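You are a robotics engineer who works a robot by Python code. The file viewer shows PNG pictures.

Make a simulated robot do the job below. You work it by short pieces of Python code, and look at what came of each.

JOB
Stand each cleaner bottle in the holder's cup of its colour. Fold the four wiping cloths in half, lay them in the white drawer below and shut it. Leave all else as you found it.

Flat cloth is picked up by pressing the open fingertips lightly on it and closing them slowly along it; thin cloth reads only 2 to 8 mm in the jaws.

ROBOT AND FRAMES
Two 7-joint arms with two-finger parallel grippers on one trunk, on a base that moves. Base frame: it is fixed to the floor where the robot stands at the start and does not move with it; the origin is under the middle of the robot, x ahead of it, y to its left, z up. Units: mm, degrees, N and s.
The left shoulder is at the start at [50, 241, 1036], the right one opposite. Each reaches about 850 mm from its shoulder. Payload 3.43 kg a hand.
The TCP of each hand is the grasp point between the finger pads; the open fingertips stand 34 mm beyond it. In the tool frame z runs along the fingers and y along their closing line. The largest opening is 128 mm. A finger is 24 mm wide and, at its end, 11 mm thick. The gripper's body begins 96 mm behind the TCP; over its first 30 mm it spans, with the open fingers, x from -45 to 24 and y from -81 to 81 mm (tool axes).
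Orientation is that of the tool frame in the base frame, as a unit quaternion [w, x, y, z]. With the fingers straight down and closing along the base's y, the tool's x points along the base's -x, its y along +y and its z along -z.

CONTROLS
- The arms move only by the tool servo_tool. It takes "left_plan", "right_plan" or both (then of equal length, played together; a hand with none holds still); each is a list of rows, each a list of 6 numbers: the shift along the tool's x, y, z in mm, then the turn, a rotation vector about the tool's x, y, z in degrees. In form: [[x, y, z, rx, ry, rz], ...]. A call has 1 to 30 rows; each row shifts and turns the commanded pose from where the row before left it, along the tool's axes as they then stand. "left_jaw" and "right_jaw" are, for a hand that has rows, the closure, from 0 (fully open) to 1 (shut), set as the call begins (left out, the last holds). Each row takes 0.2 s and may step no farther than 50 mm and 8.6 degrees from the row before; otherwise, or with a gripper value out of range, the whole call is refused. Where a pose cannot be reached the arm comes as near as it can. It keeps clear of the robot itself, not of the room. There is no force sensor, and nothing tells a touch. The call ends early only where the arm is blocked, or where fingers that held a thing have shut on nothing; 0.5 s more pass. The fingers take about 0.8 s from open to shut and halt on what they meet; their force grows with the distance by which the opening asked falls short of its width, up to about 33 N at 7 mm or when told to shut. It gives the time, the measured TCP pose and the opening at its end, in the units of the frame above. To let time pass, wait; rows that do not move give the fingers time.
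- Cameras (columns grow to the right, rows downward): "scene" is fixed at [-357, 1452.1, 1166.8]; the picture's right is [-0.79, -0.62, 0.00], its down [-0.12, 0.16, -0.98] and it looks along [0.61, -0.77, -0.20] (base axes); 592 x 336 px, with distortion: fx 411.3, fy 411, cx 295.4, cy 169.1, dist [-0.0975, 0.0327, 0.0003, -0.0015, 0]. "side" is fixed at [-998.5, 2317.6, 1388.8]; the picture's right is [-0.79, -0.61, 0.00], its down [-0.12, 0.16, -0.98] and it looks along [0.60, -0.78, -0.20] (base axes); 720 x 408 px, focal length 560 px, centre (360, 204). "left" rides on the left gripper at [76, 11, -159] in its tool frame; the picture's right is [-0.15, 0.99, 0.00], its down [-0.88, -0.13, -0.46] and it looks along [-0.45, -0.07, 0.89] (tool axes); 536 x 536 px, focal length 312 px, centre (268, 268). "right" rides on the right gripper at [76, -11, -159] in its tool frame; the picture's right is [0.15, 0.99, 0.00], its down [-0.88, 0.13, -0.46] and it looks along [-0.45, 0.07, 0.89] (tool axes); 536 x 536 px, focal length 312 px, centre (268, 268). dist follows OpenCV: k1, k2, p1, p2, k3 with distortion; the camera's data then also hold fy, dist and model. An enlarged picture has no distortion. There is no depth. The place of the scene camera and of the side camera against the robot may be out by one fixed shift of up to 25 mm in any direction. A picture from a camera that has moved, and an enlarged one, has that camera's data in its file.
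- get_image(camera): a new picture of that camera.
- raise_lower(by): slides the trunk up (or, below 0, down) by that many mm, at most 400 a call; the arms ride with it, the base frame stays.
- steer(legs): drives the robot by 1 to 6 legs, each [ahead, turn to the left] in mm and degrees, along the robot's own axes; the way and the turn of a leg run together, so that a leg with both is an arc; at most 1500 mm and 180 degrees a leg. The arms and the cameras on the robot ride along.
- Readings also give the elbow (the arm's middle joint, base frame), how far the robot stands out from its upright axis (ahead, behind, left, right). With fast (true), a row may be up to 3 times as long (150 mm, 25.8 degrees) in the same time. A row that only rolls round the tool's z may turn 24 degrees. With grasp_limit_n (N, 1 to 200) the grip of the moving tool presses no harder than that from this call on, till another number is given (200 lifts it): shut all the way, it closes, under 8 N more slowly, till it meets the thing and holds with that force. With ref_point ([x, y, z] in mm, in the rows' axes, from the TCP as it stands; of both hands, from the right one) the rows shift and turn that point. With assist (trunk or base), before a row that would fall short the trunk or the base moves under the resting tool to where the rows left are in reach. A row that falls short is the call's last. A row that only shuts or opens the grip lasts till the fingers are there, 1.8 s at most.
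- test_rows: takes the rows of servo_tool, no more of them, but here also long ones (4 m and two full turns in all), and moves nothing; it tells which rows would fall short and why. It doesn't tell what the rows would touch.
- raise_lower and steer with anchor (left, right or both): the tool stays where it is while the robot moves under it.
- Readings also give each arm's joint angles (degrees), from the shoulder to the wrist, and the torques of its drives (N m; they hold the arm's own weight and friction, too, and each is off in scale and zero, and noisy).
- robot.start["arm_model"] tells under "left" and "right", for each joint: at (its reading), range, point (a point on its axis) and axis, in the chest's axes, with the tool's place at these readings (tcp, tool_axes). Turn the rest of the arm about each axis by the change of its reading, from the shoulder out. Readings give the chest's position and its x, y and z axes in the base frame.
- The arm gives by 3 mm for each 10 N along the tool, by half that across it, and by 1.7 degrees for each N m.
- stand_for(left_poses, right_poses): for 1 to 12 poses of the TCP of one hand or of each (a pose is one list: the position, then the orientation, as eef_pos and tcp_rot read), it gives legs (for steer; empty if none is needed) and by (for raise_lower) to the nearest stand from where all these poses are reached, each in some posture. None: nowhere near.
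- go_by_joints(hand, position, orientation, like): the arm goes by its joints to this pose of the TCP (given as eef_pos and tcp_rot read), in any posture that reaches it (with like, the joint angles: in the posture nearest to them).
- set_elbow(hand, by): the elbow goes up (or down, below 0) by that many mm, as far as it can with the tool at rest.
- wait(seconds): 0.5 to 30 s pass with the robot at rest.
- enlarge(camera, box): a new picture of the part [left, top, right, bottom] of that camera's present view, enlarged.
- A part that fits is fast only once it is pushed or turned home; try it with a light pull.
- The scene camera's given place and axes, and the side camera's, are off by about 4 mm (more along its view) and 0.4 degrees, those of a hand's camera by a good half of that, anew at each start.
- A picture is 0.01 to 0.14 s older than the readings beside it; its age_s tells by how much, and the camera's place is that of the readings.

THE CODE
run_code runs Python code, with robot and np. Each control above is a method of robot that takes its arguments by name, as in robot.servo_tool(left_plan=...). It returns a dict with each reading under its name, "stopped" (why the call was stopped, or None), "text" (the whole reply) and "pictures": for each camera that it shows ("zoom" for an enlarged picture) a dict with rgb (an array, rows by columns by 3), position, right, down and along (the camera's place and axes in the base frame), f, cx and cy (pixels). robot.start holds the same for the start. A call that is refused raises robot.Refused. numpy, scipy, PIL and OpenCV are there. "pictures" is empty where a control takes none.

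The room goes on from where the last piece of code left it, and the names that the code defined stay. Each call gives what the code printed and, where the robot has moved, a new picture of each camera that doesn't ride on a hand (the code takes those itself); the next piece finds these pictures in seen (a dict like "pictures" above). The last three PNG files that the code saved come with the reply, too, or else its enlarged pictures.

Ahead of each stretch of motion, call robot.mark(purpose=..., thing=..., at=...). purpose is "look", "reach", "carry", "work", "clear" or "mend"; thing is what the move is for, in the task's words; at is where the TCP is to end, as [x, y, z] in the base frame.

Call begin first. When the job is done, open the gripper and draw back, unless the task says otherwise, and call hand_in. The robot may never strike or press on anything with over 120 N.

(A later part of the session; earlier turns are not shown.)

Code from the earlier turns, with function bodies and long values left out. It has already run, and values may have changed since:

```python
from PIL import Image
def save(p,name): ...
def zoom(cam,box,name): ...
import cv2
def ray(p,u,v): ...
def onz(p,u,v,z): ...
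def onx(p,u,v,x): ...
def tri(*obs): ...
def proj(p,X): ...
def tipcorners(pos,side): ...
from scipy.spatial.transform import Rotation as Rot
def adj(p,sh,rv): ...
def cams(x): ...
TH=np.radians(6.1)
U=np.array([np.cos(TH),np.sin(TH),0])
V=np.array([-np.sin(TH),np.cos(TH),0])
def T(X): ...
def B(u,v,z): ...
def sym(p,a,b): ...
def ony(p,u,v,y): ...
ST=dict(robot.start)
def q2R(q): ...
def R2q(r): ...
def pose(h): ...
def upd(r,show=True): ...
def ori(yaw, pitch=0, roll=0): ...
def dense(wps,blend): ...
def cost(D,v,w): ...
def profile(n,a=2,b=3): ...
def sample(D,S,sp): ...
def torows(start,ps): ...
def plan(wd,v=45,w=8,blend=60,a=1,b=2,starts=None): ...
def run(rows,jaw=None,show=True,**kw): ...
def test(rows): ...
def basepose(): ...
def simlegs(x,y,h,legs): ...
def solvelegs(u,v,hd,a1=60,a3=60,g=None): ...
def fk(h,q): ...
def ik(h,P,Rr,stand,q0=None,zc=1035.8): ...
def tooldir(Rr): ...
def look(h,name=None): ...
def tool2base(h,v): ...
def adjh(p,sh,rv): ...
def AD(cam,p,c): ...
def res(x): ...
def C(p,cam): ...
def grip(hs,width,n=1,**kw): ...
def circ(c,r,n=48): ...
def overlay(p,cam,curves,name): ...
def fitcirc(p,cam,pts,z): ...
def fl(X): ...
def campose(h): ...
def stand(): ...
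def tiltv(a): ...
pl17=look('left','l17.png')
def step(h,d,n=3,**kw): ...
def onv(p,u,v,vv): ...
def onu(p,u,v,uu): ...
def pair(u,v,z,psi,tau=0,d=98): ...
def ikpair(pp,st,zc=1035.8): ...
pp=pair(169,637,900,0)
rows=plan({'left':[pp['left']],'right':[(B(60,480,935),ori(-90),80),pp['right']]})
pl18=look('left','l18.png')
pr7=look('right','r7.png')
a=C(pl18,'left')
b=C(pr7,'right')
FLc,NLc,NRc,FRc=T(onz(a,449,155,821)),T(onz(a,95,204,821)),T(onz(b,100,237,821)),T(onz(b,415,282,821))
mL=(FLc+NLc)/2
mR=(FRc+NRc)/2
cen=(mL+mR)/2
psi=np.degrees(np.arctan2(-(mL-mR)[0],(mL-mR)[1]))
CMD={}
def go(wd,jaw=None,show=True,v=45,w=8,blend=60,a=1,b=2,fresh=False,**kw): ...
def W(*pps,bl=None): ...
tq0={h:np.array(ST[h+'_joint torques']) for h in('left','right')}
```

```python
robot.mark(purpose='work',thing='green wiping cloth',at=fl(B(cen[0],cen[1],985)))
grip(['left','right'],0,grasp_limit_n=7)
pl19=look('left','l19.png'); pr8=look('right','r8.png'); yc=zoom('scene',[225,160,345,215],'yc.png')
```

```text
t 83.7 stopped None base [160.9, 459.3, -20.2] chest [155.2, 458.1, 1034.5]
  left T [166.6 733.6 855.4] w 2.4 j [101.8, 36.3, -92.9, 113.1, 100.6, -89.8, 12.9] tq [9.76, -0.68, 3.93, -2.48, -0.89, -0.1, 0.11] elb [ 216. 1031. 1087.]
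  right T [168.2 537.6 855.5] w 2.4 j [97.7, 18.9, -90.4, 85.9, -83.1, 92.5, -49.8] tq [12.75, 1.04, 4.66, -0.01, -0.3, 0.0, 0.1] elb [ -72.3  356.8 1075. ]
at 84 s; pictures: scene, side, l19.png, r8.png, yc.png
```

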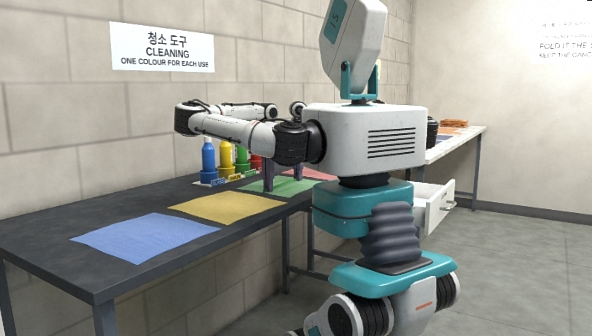

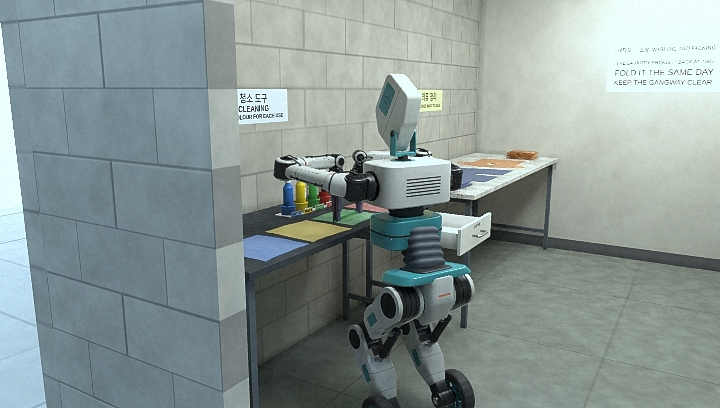

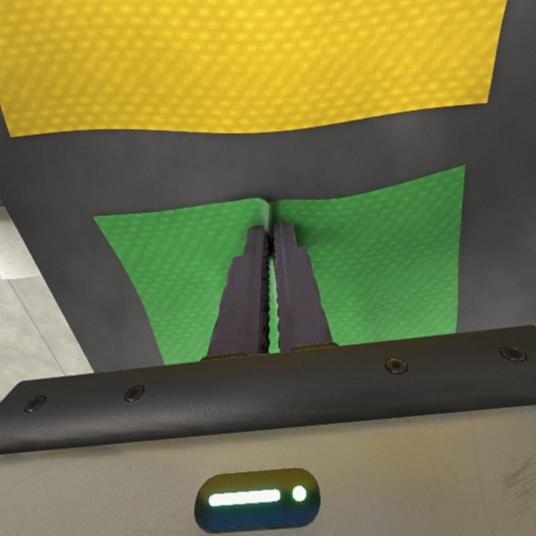

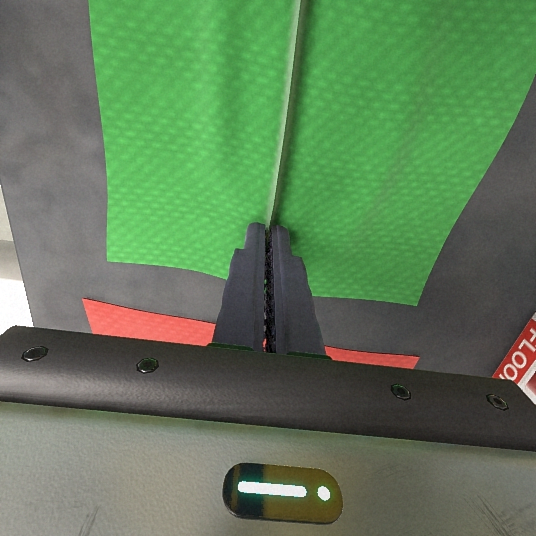

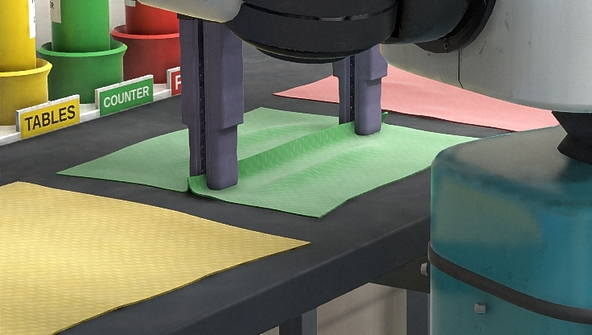

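```python
a=C(pl19,'left'); b=C(pr8,'right')
print(T(onz(a,466,165,821)),T(onz(a,93,216,821)),T(onz(b,107,261,821)),T(onz(b,418,305,821)))
for st in[(-240,800,-70),(-235,760,-70),(-235,760,-80)]:
    print(st)
    for pp in [pair(-160,100,850,-90,25),pair(-160,235,722,-90,30),pair(-160,370,722,-90,30)]: ikpair(pp,st)
wd=W(pair(cen[0],cen[1],920,psi,0),pair(cen[0]-10,cen[1]-5,990,-8,15),bl=40)
test(plan(wd,v=22,starts=CMD))
go(wd,v=22,a=2,b=2,jaw={'left':0,'right':0},grasp_limit_n=25)
pl20=look('left','l20.png'); pr9=look('right','r9.png'); yd=zoom('scene',[215,120,345,215],'yd.png')
```

```text
[285.  765.4 821. ] [ 55.5 767.4 821. ] [ 62.  505.5 821. ] [287.  503.7 821. ]
(-240, 800, -70)
   left [ 92.3 -20.  -90.8  11.7  86.3 -63.8 -77.2] 20.9 [ -16.4  525.6 1046.8]
   right [  96.5   34.4  -95.6   74.7 -106.4   77.4  -27.4] 0.0 [-507.9  366.7 1064.1]
   left [  89.1    9.1 -109.3   78.1   65.3  -53.3  -27.9] 0.0 [ 137.7  555.4 1024.2]
   right [  78.4   42.5  -96.4  109.  -133.3   80.1    3.8] 0.0 [-551.4  381.5  985.1]
   left [  89.5   22.8 -110.5  113.    49.4  -64.7   -6.1] 0.0 [ 200.6  595.3 1026.1]
   right [  72.9   39.3  -97.8  131.7 -139.7   97.6   23.5] 0.0 [-537.6  382.7  959.1]
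(-235, 760, -70)
   left [ 95.1 -12.5 -97.5  29.3  90.3 -67.  -66.6] 0.1 [  29.3  486.4 1059.6]
   right [  96.4   39.1  -94.3   86.9 -108.4   80.7  -20.5] 0.0 [-527.7  332.4 1062.3]
   left [  89.8   13.1 -109.8   89.6   59.9  -56.4  -19.7] 0.0 [ 162.3  525.5 1028. ]
   right [  76.9   43.8  -96.4  117.2 -135.7   84.6    9.2] 0.0 [-553.6  345.1  979.9]
   left [  88.8   24.6 -111.2  121.3   45.7  -69.1   -0.4] 0.0 [ 213.2  561.9 1022.6]
   right [  70.5   36.8  -99.   137.4 -141.6  103.6   29.7] 0.0 [-520.6  343.1  945.9]
(-235, 760, -80)
   left [ 97.4   9.5 -99.   55.6  85.1 -67.6 -51.3] 0.0 [  95.5  455.8 1072.3]
   right [  96.5   22.2  -95.3   73.4 -105.7   77.1  -26.4] 0.0 [-510.1  363.3 1067.1]
   left [  90.1   27.  -110.3  100.5   55.   -60.   -12.4] 0.0 [ 182.9  493.8 1029.6]
   right [  78.3   30.2  -96.8  107.6 -133.9   81.9    3.7] 0.0 [-553.2  377.2  977.3]
   left [  88.1   36.1 -112.5  129.7   41.8  -73.6    5.7] 0.0 [ 221.6  524.6 1019.4]
   right [  72.6   27.   -98.9  129.8 -140.1   99.7   22.8] 0.0 [-537.8  380.3  947.8]
8 rows: every row is in reach
t 86.0 stopped None base [160.9, 459.3, -20.2] chest [156.3, 458.0, 1035.1]
  left T [172.6 727.2 990.7] w 2.2 j [118.3, 32.1, -85.8, 111.7, 104.8, -100.8, 8.3] tq [10.87, -0.62, 4.76, -2.94, -0.1, -0.36, 0.15] elb [ 192.7 1020.4 1166. ]
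  right T [144.8 533.  990.3] w 2.2 j [110.5, 27.0, -81.6, 98.7, -81.2, 95.7, -34.6] tq [13.69, 0.26, 5.71, -1.64, -0.33, 0.09, 0.05] elb [-118.   333.5 1138. ]
at 87 s; pictures: scene, side, l20.png, r9.png, yd.png
```

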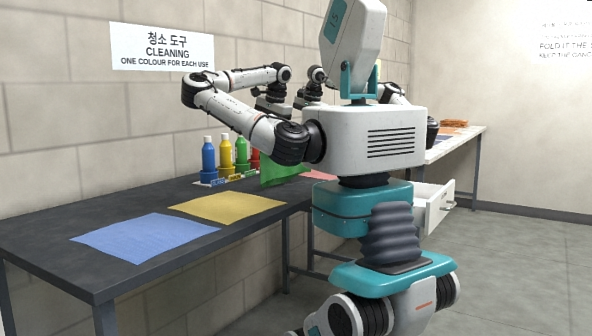

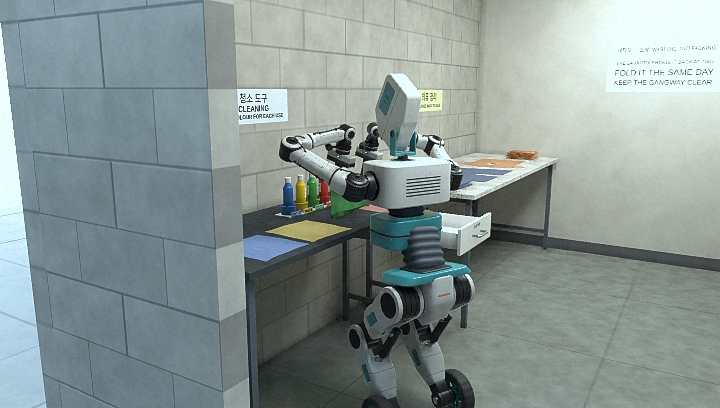

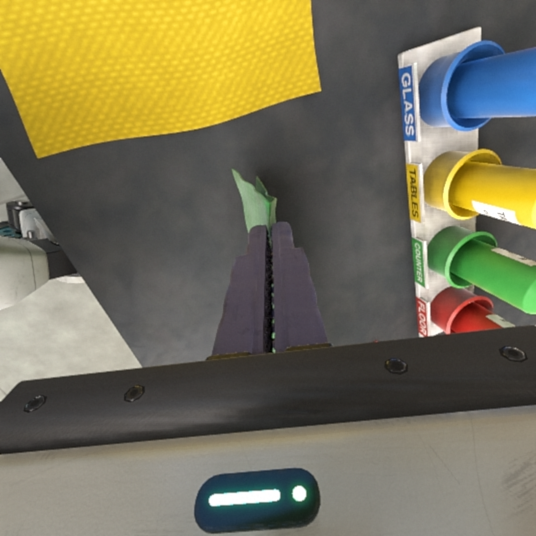

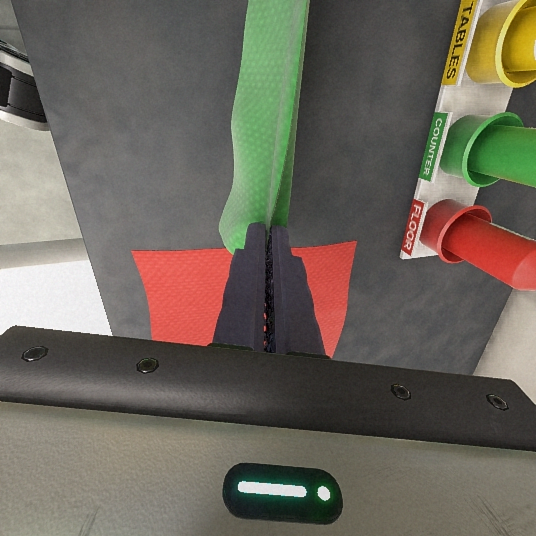

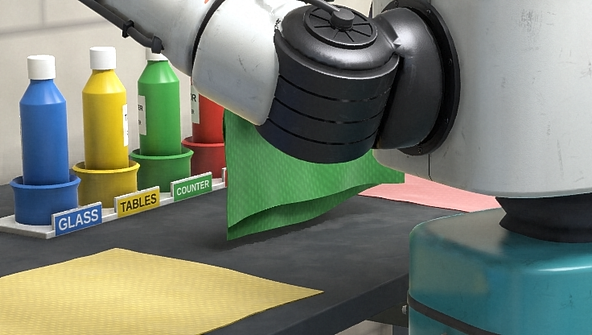

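```python
for uv in[(233,169),(257,176)]:
    X,e=tri((C(pl20,'left'),*uv),(C(yd,'scene'),228,240)); print(T(X),e)
x,y,h=basepose()
legs=[[45,-54]]; e=simlegs(x,y,h,legs); print(T([e[0],e[1],0]),e[2]-np.degrees(TH))
legs=[[0,-40],[42,-14]]; e=simlegs(x,y,h,legs); print(T([e[0],e[1],0]),e[2]-np.degrees(TH))
```

```text
[183.2 757.2 834.9] [1.4, 1.4]
[201.5 739.8 828.8] [5.2, 5.2]
[-213.9  765.4    0. ] -80.29458148709877
[-227.8  760.     0. ] -80.29458148709863
at 87 s; pictures: none, as the robot has not moved
```

```python
robot.mark(purpose='carry',thing='green wiping cloth',at=fl(B(-160,235,722)))
r=upd(robot.steer(legs=[[28,-54]])); CMD.clear(); print(stand())
pl21=look('left','l21.png'); pr10=look('right','r10.png')
def pairnow():
    pl_,rl=pose('left'); pr_,rr=pose('right'); c=T((pl_+pr_)/2); d=T(pl_)-T(pr_)
    return c,np.degrees(np.arctan2(-d[0],d[1])),np.linalg.norm(d)/2,d[2]
print(pairnow())
```

```text
t 89.8 stopped None base [173.1, 437.9, -74.5] chest [174.5, 438.2, 1035.1]
  left T [-43.2 400.8 990.5] w 2.2 j [118.2, 32.2, -85.8, 111.8, 104.7, -100.8, 8.4] tq [11.15, -0.83, 4.57, -3.17, -0.05, -0.52, 0.12] elb [ 207.4  555.2 1165. ]
  right T [-217.6  310.7  989.6] w 2.2 j [110.5, 27.1, -81.6, 98.9, -81.3, 95.7, -34.6] tq [13.62, 0.78, 5.89, -1.45, -0.44, 0.11, 0.07] elb [-532.5  408.  1138. ]
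(np.float64(-223.84144162029162), np.float64(778.4941804620954), np.float64(-80.70869395859846))
(array([-130.4,  355.7,  990. ]), np.float64(-62.69321202520471), np.float64(98.1702984613982), np.float64(0.8999999999999773))
at 90 s; pictures: scene, side, l21.png, r10.png
```

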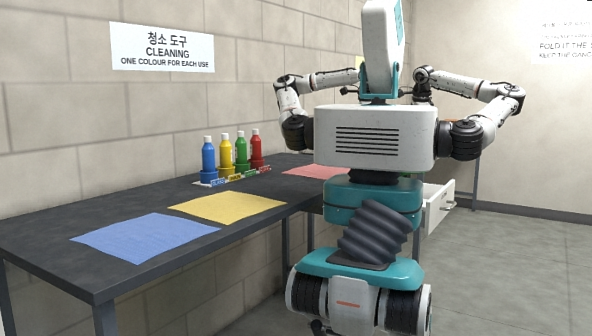

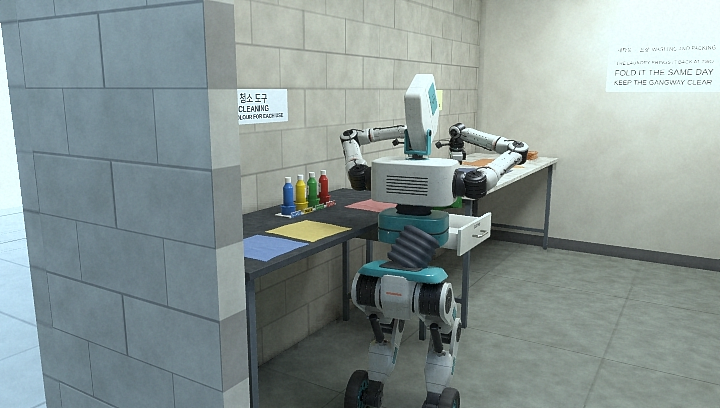

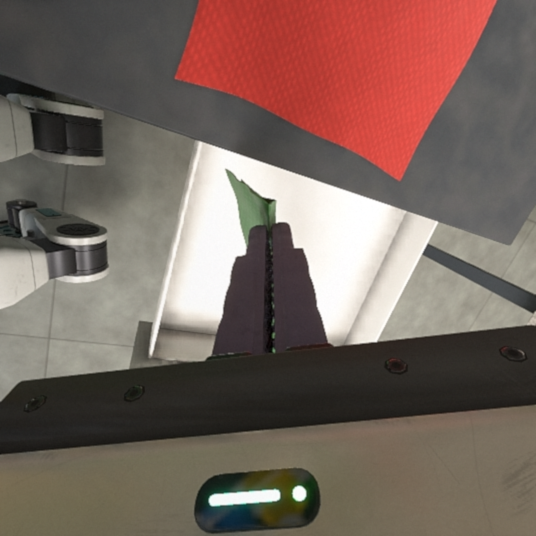

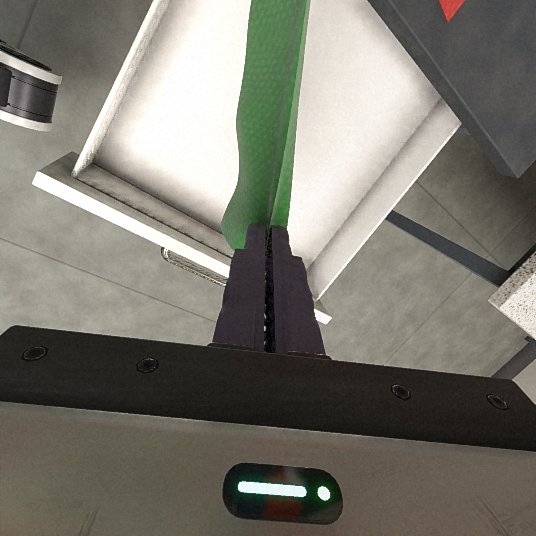

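```python
def tip(u,v,z,psi,tau,d=98):
    pp=pair(u,v,z,psi,tau,d); return {h:(pp[h][0]-34*tooldir(pp[h][1]),pp[h][1]) for h in pp}
UC=-152
wd1=W(tip(UC,200,925,-90,20),tip(UC,100,835,-90,23),bl=60)
rows=plan(wd1,v=32,a=2,b=2); test(rows)
wd=W(tip(UC,200,925,-90,20),tip(UC,98,832,-90,23),tip(UC,106,801,-90,23),tip(UC,140,788,-90,23),tip(UC,168,764,-90,23))
for h in wd:
    wd[h]=[(*w,b_) for w,b_ in zip(wd[h],(60,20,12,12,0))]
test(plan(wd,v=24,a=2,b=1))
```

```text
13 rows: every row is in reach
20 rows: every row is in reach
at 90 s; pictures: scene, side
```

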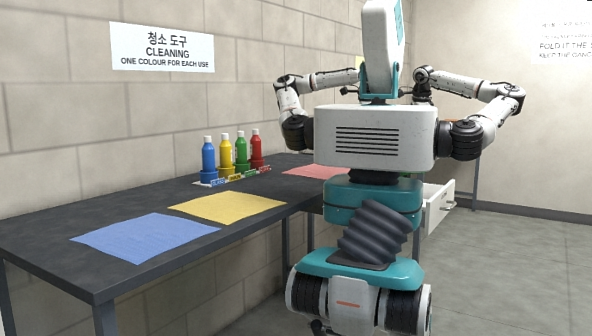

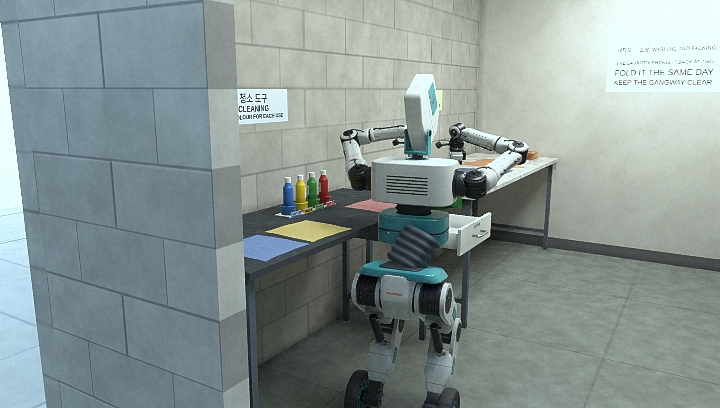

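```python
HS=('left','right')
def tipnow():
    ps={h:(CMD[h] if h in CMD else pose(h)) for h in HS}
    t={h:T(ps[h][0]+34*tooldir(ps[h][1])) for h in HS}; c=(t['left']+t['right'])/2; d=t['left']-t['right']
    dz=np.mean([tooldir(ps[h][1]) for h in HS],0); psi=np.degrees(np.arctan2(-d[0],d[1]))
    f=Rot.from_euler('z',psi,degrees=True).apply(U)
    return np.array([*c,psi,np.degrees(np.arctan2(dz@f,-dz[2])),np.linalg.norm(d)/2])
def pairplan(wps,v=25,w=7,a=2,b=2):
    # wps: (u,v,z,psi,tau,blend) of the fingertips' midpoint
    s0=tipnow(); X=[s0]+[np.array([*q[:5],98.]) for q in wps]; bl=[0]+[q[5] for q in wps]; bl[-1]=0
    L=[max(np.linalg.norm((X[i+1]-X[i])[:3]),1e-6) for i in range(len(X)-1)]; D=[]
    for i in range(len(L)):
        f0=min(.5,bl[i]/L[i]); f1=1-min(.5,bl[i+1]/L[i])
        D+=[X[i]+f*(X[i+1]-X[i]) for f in np.linspace(f0,f1,20)]
        if i<len(L)-1 and bl[i+1]>0:
            A=D[-1]; M=X[i+1]; Bq=M+min(.5,bl[i+1]/L[i+1])*(X[i+2]-M)
            D+=[(1-f)**2*A+2*f*(1-f)*M+f*f*Bq for f in np.linspace(0,1,20)[1:-1]]
    D=np.array(D); dd=np.diff(D,axis=0)
    vv=v(D[1:]) if callable(v) else v
    ds=np.maximum((np.linalg.norm(dd[:,:3],axis=1)+np.abs(np.radians(dd[:,3]))*60)/vv,np.hypot(dd[:,3],dd[:,4])/w)+1e-9
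    S=np.r_[0,np.cumsum(ds)]; n=1
    while profile(n,a,b).sum()<S[-1]: n+=1
    sp=profile(n,a,b); ss=np.cumsum(sp)/sp.sum()*S[-1]
    Q=np.array([np.interp(ss,S,D[:,k]) for k in range(6)]).T
    PP=[tip(*q) for q in Q]
    return {h:torows(CMD[h] if h in CMD else pose(h),[p[h] for p in PP]) for h in HS},PP[-1]
def pairgo(wps,jaw=None,v=25,w=7,a=2,b=2,show=True,**kw):
    rows,end=pairplan(wps,v,w,a,b)
    t=robot.test_rows(**{h+'_plan':rows[h][:30] for h in rows})['text']
    if 'every row is in reach' not in t: print('NOT RUN',t); return None
    r=run(rows,jaw=jaw,show=show,**kw)
    CMD.update(end)
    if r['stopped']: CMD.clear()
    return r
print(tipnow())
vz=lambda D: np.interp(D[:,2],[810,880],[18,38])
pairgo([(UC,200,925,-90,20,60),(UC,98,832,-90,23,20),(UC,106,801,-90,23,12),(UC,140,788,-90,23,12),(UC,168,764,-90,23,0)],v=vz,b=1)
pl22=look('left','l22.png'); pr11=look('right','r11.png')
```

```text
[-126.3  347.9  957.2  -62.7   15.    98.1]
t 93.9 stopped None base [173.1, 437.8, -74.5] chest [174.5, 438.3, 1035.6]
  left T [-54.5 181.4 795.6] w 2.2 j [92.1, 19.6, -97.5, 77.3, 75.4, -69.1, -37.6] tq [15.6, -0.64, 5.72, -1.25, -0.23, 0.02, 0.13] elb [ 154.9  487.4 1044. ]
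  right T [-250.4  181.4  795.1] w 2.2 j [92.5, 26.3, -97.7, 88.6, -110.0, 76.9, -14.7] tq [15.59, -0.02, 6.33, -0.42, -0.4, 0.01, 0.08] elb [-525.5  388.1 1046. ]
at 94 s; pictures: scene, side, l22.png, r11.png
```

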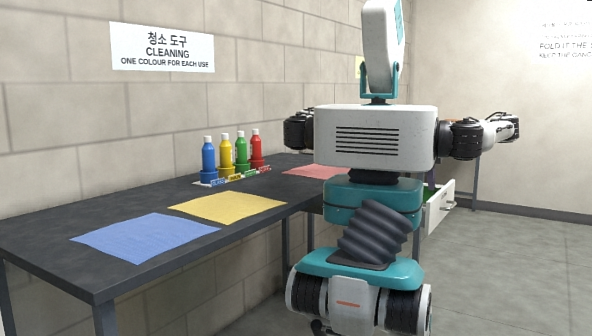

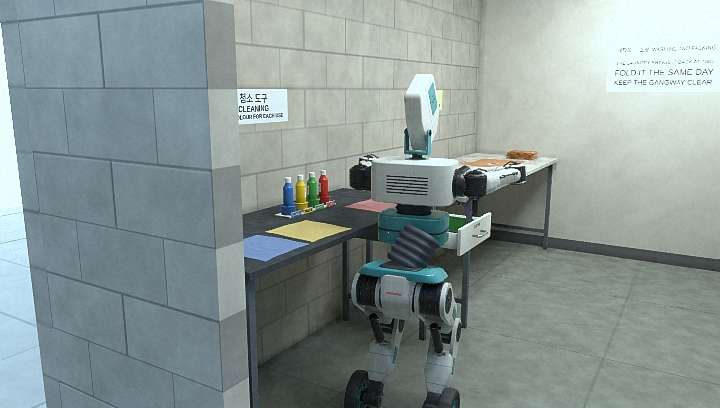

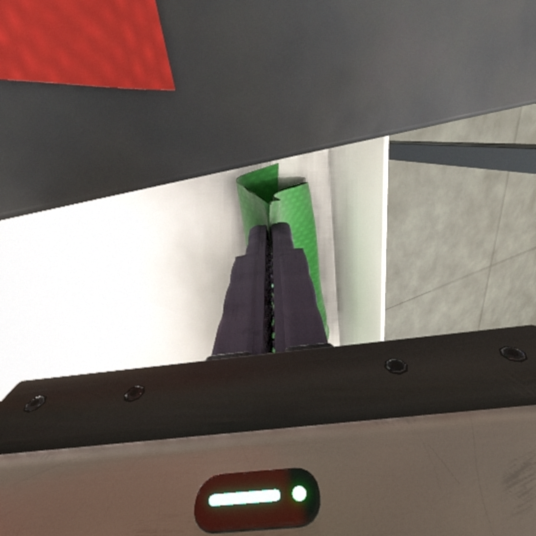

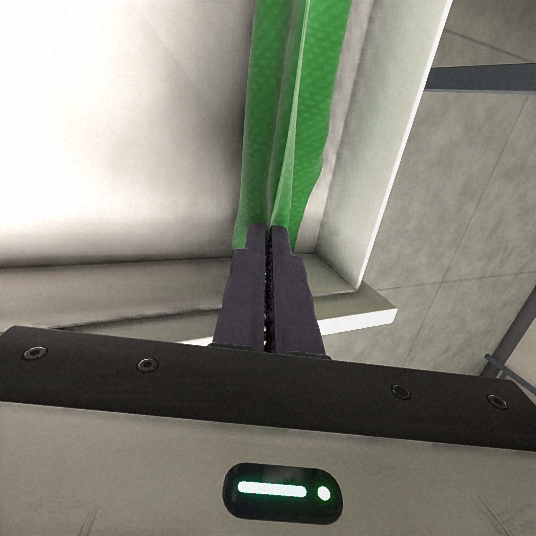

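```python
ye=zoom('left',[220,140,350,270],'ye.png'); yf=zoom('right',[190,60,390,280],'yf.png'); yg=zoom('side',[435,200,495,250],'yg.png')
a=C(ye,'left')
for vv in (80,100,120,140,160): print(vv,proj(a,B(-21,vv,689)))
print([proj(a,B(-21,168,z)) for z in (764,730,700)])
```

```text
80 [431.8  58.9]
100 [350.6  77.3]
120 [265.9  96.4]
140 [177.7 116.4]
160 [ 85.6 137.2]
[array([189.6, 205.6]), array([115. , 174.2]), array([ 63.8, 152.6])]
at 94 s; pictures: ye.png, yf.png, yg.png
```

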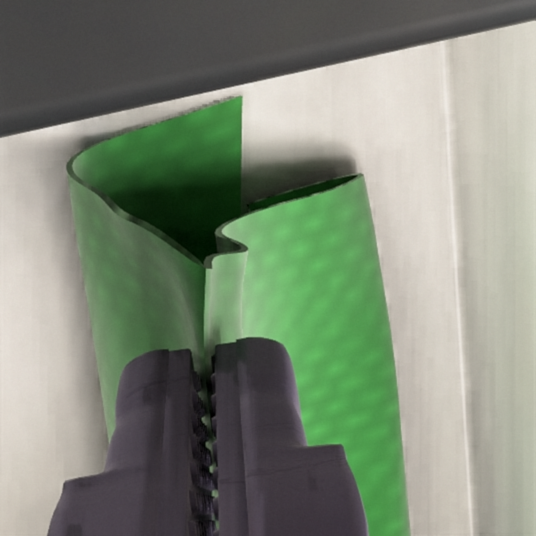

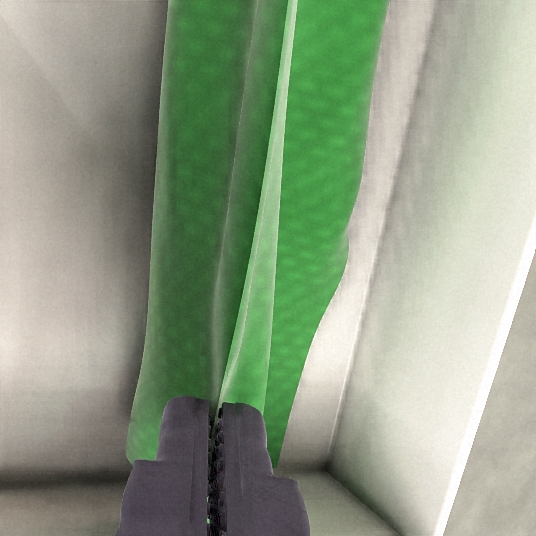

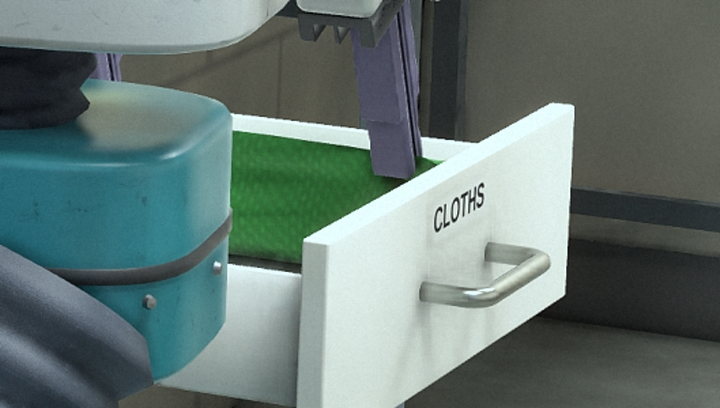

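```python
yh=zoom('left',[245,150,335,240],'yh.png')
im=Image.fromarray(yh['rgb'][60:330,120:430]).resize((1085,945),Image.BICUBIC); im=im.point(lambda x:int(255*(x/255)**0.65)); im.save('yh2.png')
yi=zoom('right',[270,100,360,260],'yi.png'); yj=zoom('right',[280,0,380,100],'yj.png')
im.save('yh3.png')
```

```text
at 94 s; pictures: yi.png, yj.png, yh3.png
```

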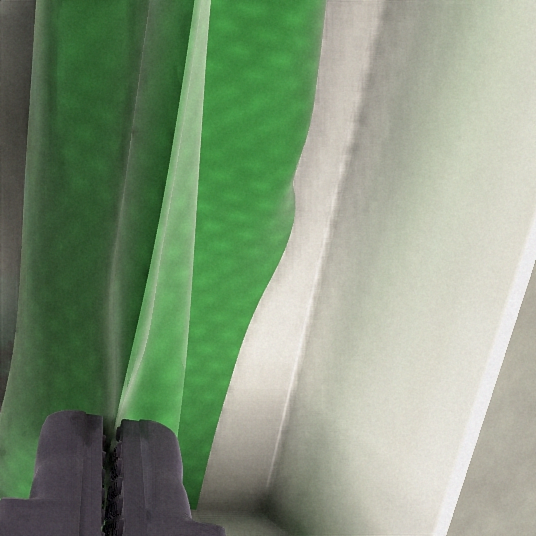

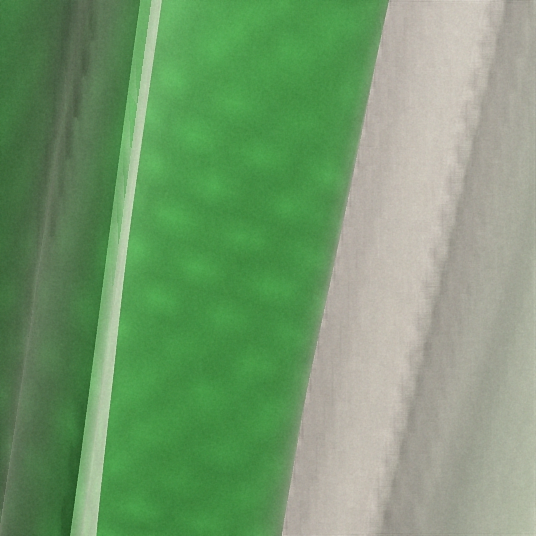

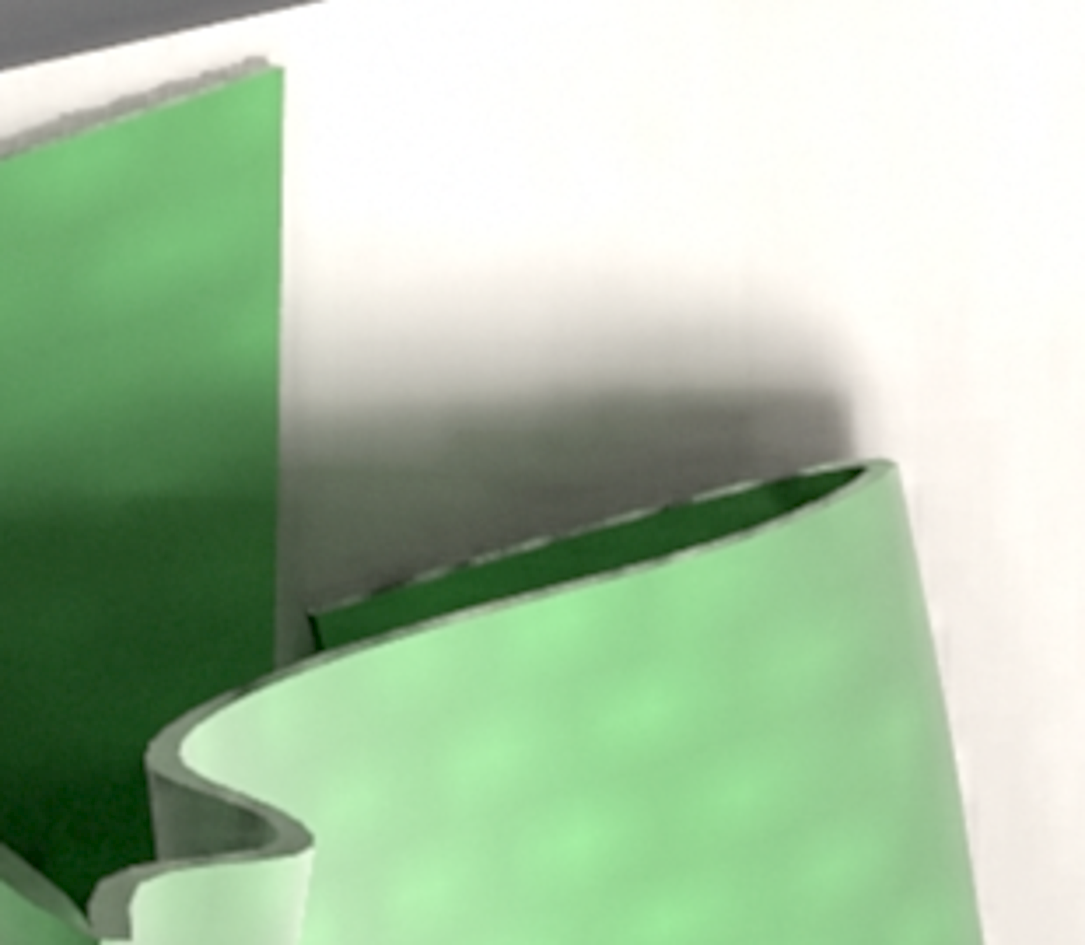

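```python
pairgo([(UC,186,792,-90,23,15),(UC,208,794,-90,23,0)],v=14,a=0,b=1)
yk=zoom('left',[215,140,355,280],'yk.png'); yl=zoom('right',[190,40,410,300],'yl.png')
a=C(yk,'left')
for vv in (100,120,140,160,180): print(vv,proj(a,B(-21,vv,689)))
```

```text
t 95.5 stopped None base [173.1, 437.8, -74.5] chest [174.5, 438.2, 1036.1]
  left T [-54.4 221.1 825. ] w 2.2 j [96.1, 24.7, -97.1, 89.4, 76.2, -72.8, -31.5] tq [15.48, 0.23, 5.29, -1.39, -0.27, 0.05, 0.14] elb [ 178.4  501.  1064. ]
  right T [-250.6  221.3  825.2] w 2.2 j [95.7, 28.9, -96.1, 98.5, -108.3, 82.0, -9.0] tq [15.03, 0.16, 6.45, -0.34, -0.45, 0.19, 0.05] elb [-539.1  392.6 1062. ]
100 [425.9  31.7]
120 [358.1  46.6]
140 [287.8  62.1]
160 [214.9  78.3]
180 [139.  95.]
at 96 s; pictures: scene, side, yk.png, yl.png
```

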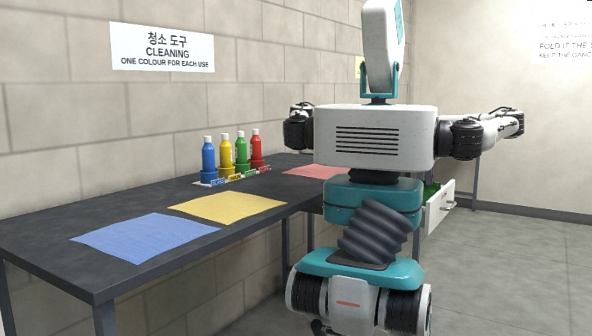

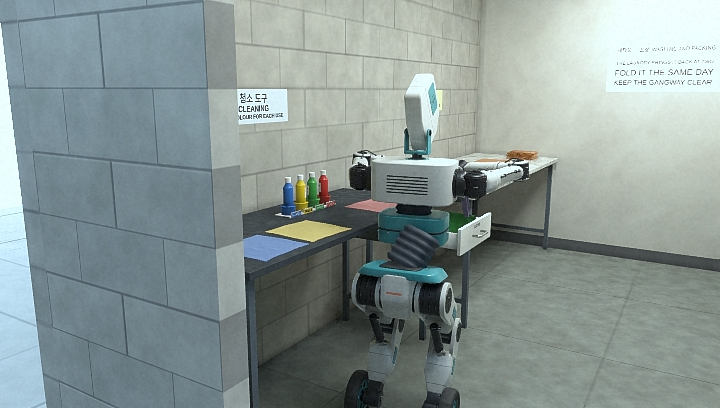

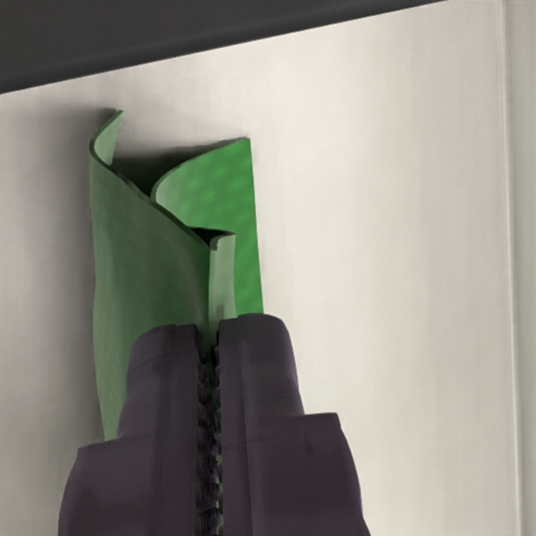

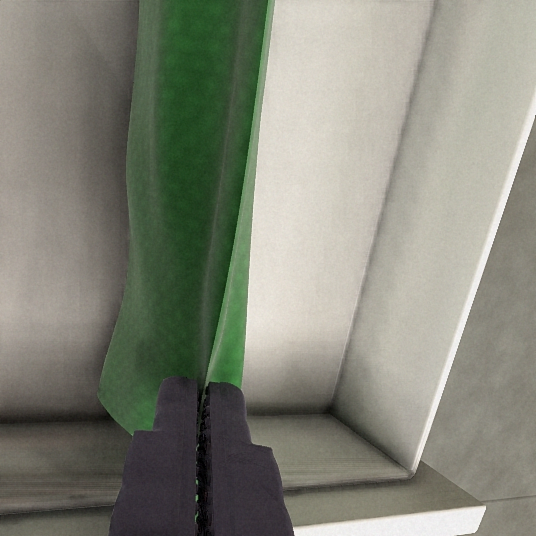

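```python
b=C(yl,'right'); a=C(yk,'left')
for uv in[(100,398),(128,270),(127,180),(139,0),(133,435)]: print(uv,T(onz(b,*uv,690)),T(onz(b,*uv,705)),T(onu(b,*uv,-283)))
for uv in[(122,110),(248,139),(90,147),(152,197)]: print(uv,T(onz(a,*uv,690)),T(onu(a,*uv,-21)))
ym=zoom('side',[435,200,495,250],'ym.png'); yn=zoom('scene',[405,165,465,215],'yn.png')
```

```text
(100, 398) [-289.2  210.3  690. ] [-283.   214.8  705. ] [-283.   214.7  705. ]
(128, 270) [-229.   202.2  690. ] [-226.   207.1  705. ] [-283.   113.1  417.5]
(127, 180) [-193.1  206.1  690. ] [-192.   210.8  705. ] [-283.  -205.4 -624.9]
(139, 0) [-132.2  207.4  690. ] [-134.5  212.   705. ] [-283.   515.5 1688.8]
(133, 435) [-309.4  191.8  690. ] [-302.1  197.3  705. ] [-283.   211.6  744.2]
(122, 110) [-23.4 185.2 690. ] [-21.  189.8 704.7]
(248, 139) [-36.9 153.8 690. ] [-21.  186.  765.8]
(90, 147) [-30.1 194.7 690. ] [-21.  208.4 739. ]
(152, 197) [-45.3 181.4 690. ] [-21.  214.6 791.3]
at 96 s; pictures: ym.png, yn.png
```

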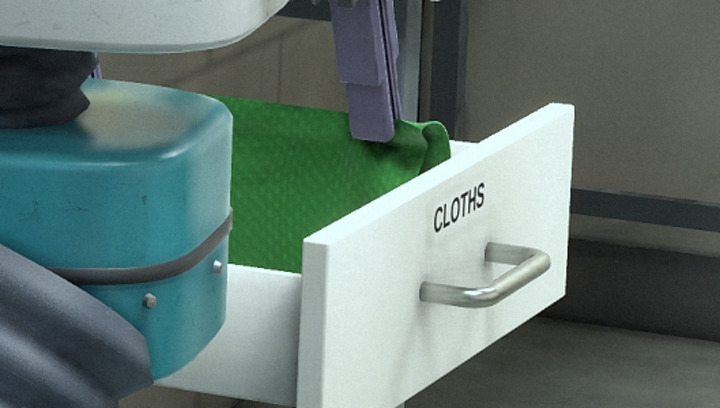

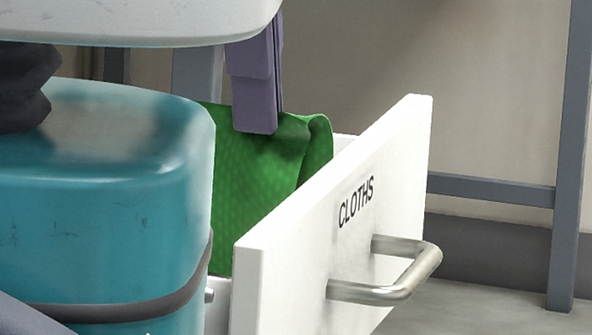

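```python
pairgo([(UC,232,784,-90,23,12),(UC,262,772,-90,23,15),(UC,292,745,-90,24,15),(UC,320,700,-90,25,0)],v=16,a=1,b=2)
pl23=look('left','l23.png'); pr12=look('right','r12.png'); yo=zoom('left',[220,130,460,370],'yo.png')
```

```text
t 98.3 stopped None base [173.1, 437.8, -74.5] chest [174.5, 438.3, 1034.1]
  left T [-54.2 335.1 731. ] w 2.2 j [88.4, 34.0, -105.5, 116.6, 56.0, -70.8, -8.0] tq [11.69, 0.37, 5.26, 0.04, -0.47, -0.27, 0.2] elb [ 220.7  529.6 1021. ]
  right T [-250.   334.8  730.9] w 2.2 j [87.9, 28.7, -105.7, 120.1, -124.7, 82.9, 16.6] tq [13.08, 0.72, 5.81, 0.63, -0.33, 0.28, 0.08] elb [-538.2  391.5 1018. ]
at 98 s; pictures: scene, side, l23.png, r12.png, yo.png
```

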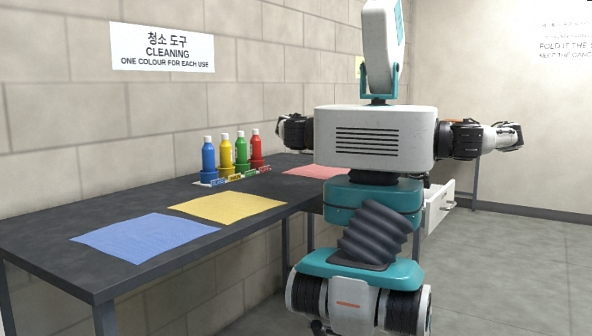

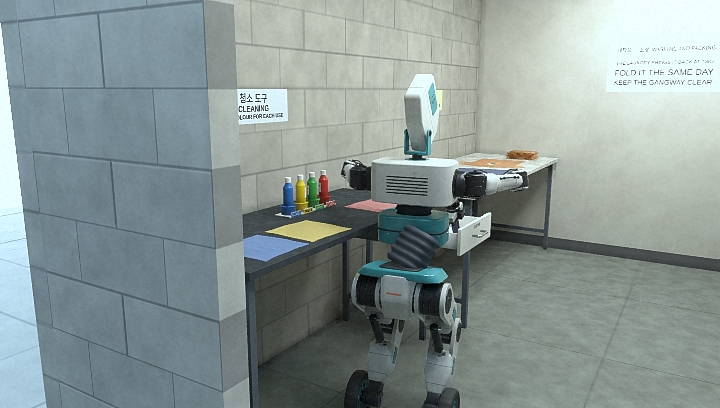

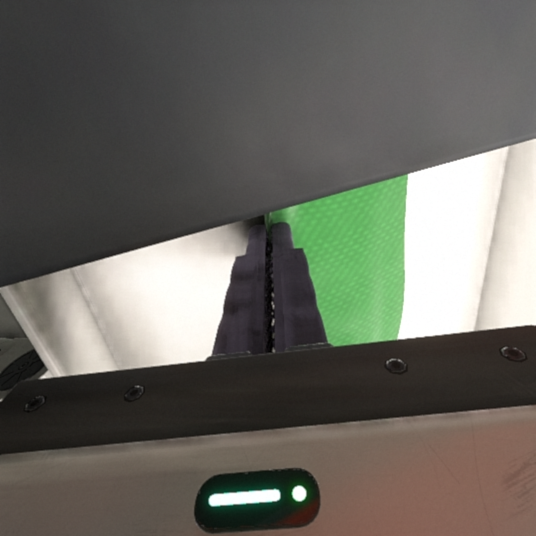

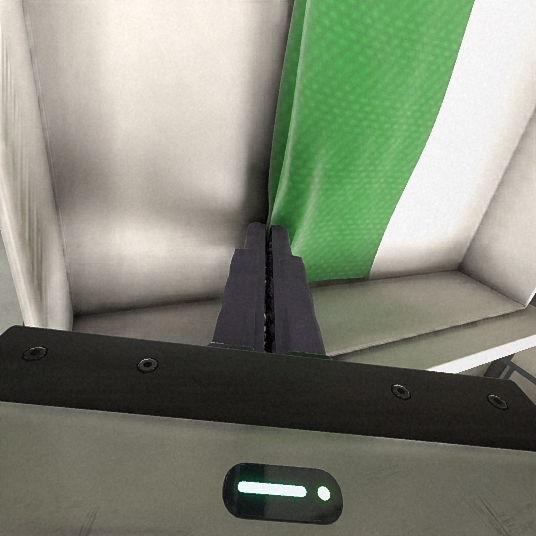

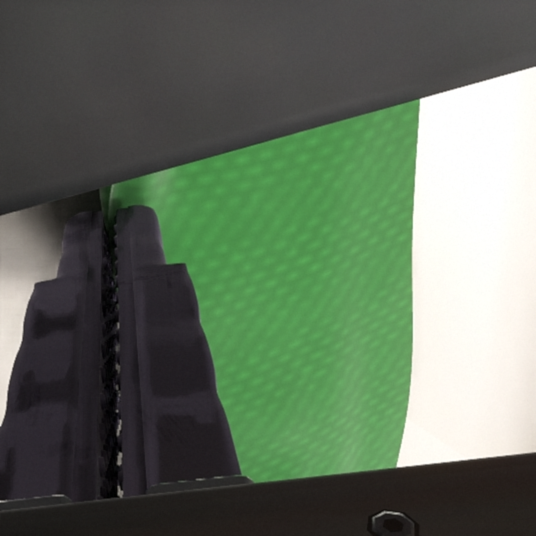

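```python
robot.mark(purpose='clear',thing='green wiping cloth',at=fl(B(UC,330,900)))
pairgo([(UC,322,704,-90,25,0)],v=10,a=0,b=0,jaw={'left':22,'right':22},show=False)
pairgo([(UC,345,755,-90,25,30),(UC+10,335,880,-90,8,0)],v=32,a=2,b=2)
pl24=look('left','l24.png'); pr13=look('right','r13.png')
```

```text
t 101.2 stopped None base [173.1, 437.8, -74.5] chest [174.6, 438.3, 1035.3]
  left T [-44.2 340.5 913.9] w 22.1 j [106.0, 31.7, -89.4, 101.7, 98.2, -92.2, -29.0] tq [12.82, -0.45, 5.45, -1.35, -0.08, 0.11, 0.21] elb [ 208.8  530.9 1111. ]
  right T [-240.4  340.2  914.1] w 22.1 j [103.6, 28.2, -85.0, 106.1, -83.2, 97.2, -2.2] tq [13.77, -0.44, 5.83, -0.54, -0.25, 0.02, 0.13] elb [-536.4  399.4 1104.1]
at 101 s; pictures: scene, side, l24.png, r13.png
```

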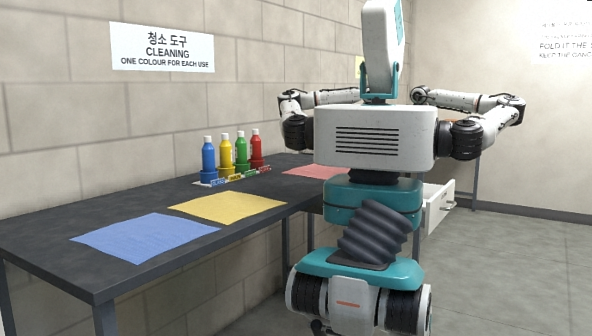

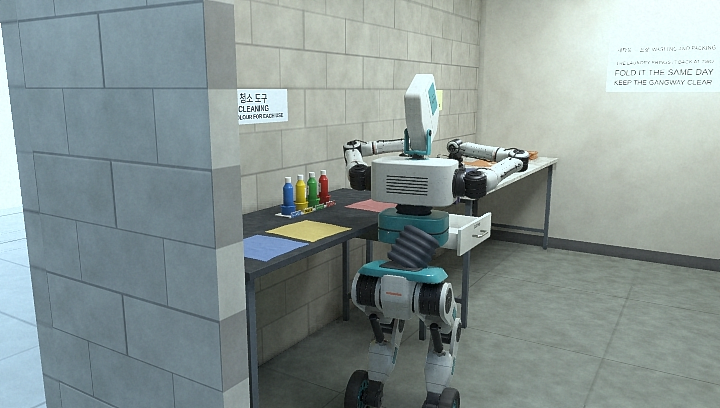

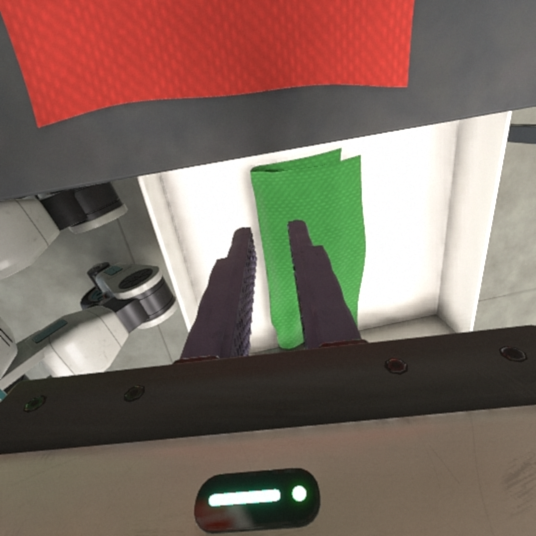

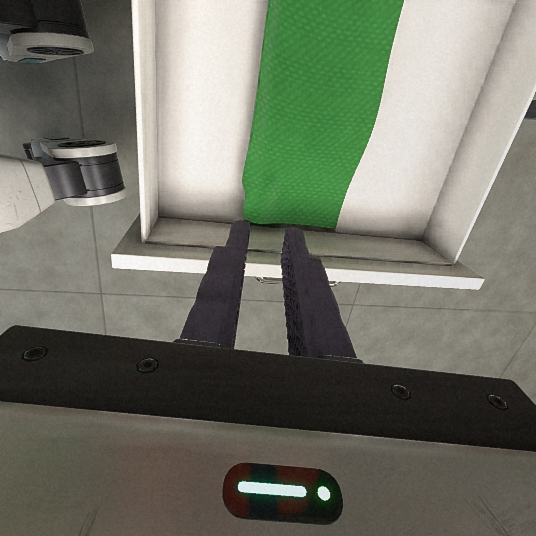

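```python
yp=zoom('left',[230,130,390,290],'yp.png'); yq=zoom('right',[220,80,400,260],'yq.png'); yr=zoom('left',[240,250,380,370],'yr.png')
a=C(pl24,'left'); b=C(pr13,'right')
for uv in[(252,168),(341,148),(361,155),(366,245)]: print('L',uv,T(onz(a,*uv,691)))
for uv in[(245,218),(335,229),(268,0),(403,0),(375,130)]: print('R',uv,T(onz(b,*uv,691)))
print('red NL,NR',T(onz(a,38,127,821)),T(onz(a,408,87,821)))
print('floor corners',T(onz(b,159,216,689)),T(onz(b,422,240,689)))
```

```text
L (252, 168) [-25.7 330.6 691. ]
L (341, 148) [-21.2 222.5 691. ]
L (361, 155) [-33.2 198.1 691. ]
L (366, 245) [-153.1  192.9  691. ]
R (245, 218) [-290.5  330.6  691. ]
R (335, 229) [-294.   208.2  691. ]
R (268, 0) [-72.8 332.8 691. ]
R (403, 0) [-48.8 198.6 691. ]
R (375, 130) [-168.   190.3  691. ]
red NL,NR [ 45.  476.6 821. ] [ 31.3 214.7 821. ]
floor corners [-299.   435.4  689. ] [-299.    72.6  689. ]
at 101 s; pictures: yp.png, yq.png, yr.png
```

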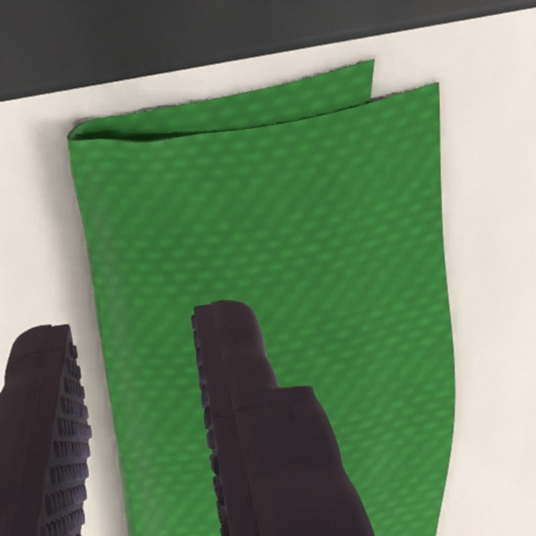

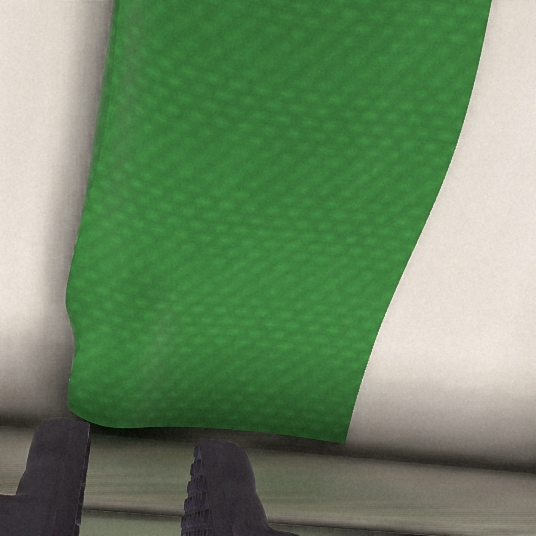

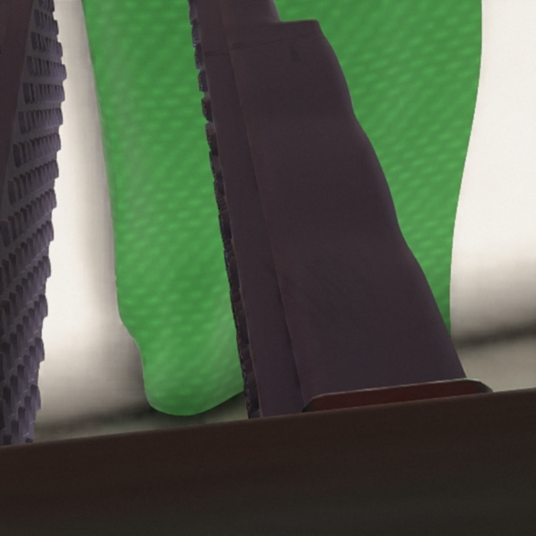

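```python
for u1,u2 in [((120,322),(67,305)),((150,402),(72,412)),((185,415),(110,428))]:
    X,e=tri((C(yr,'left'),*u1),(C(yq,'right'),*u2)); print(T(X),e)
a=C(yp,'left')
for uv in[(68,137),(80,122),(374,59),(439,83),(160,141)]: print(uv,T(onz(a,*uv,690)),T(onu(a,*uv,-21)))
ys=zoom('right',[230,150,350,250],'ys.png')
im=Image.fromarray(ys['rgb']); g=np.array(im)[:,:,1].astype(float); g=cv2.GaussianBlur(g,(0,0),5); g=np.clip((g-60)*3.2,0,255).astype(np.uint8); Image.fromarray(g).save('ys2.png')
yt=zoom('side',[435,200,495,250],'yt.png')
```

```text
[-244.   340.5  702. ] [0.9, 0.9]
[-288.4  333.8  698.4] [1.4, 1.4]
[-289.8  320.1  708.9] [2.9, 2.9]
(68, 137) [-28.7 333.1 690. ] [-21.  335.7 738.1]
(80, 122) [-24.4 328.1 690. ] [-21.  329.6 713.1]
(374, 59) [-21.  221.3 690. ] [-21.  221.4 690.1]
(439, 83) [-33.1 197.6 690. ] [-21.  226.5 760.4]
(160, 141) [-35.7 300.9 690. ] [-21.  312.3 772.1]
at 101 s; pictures: ys.png, ys2.png, yt.png
```

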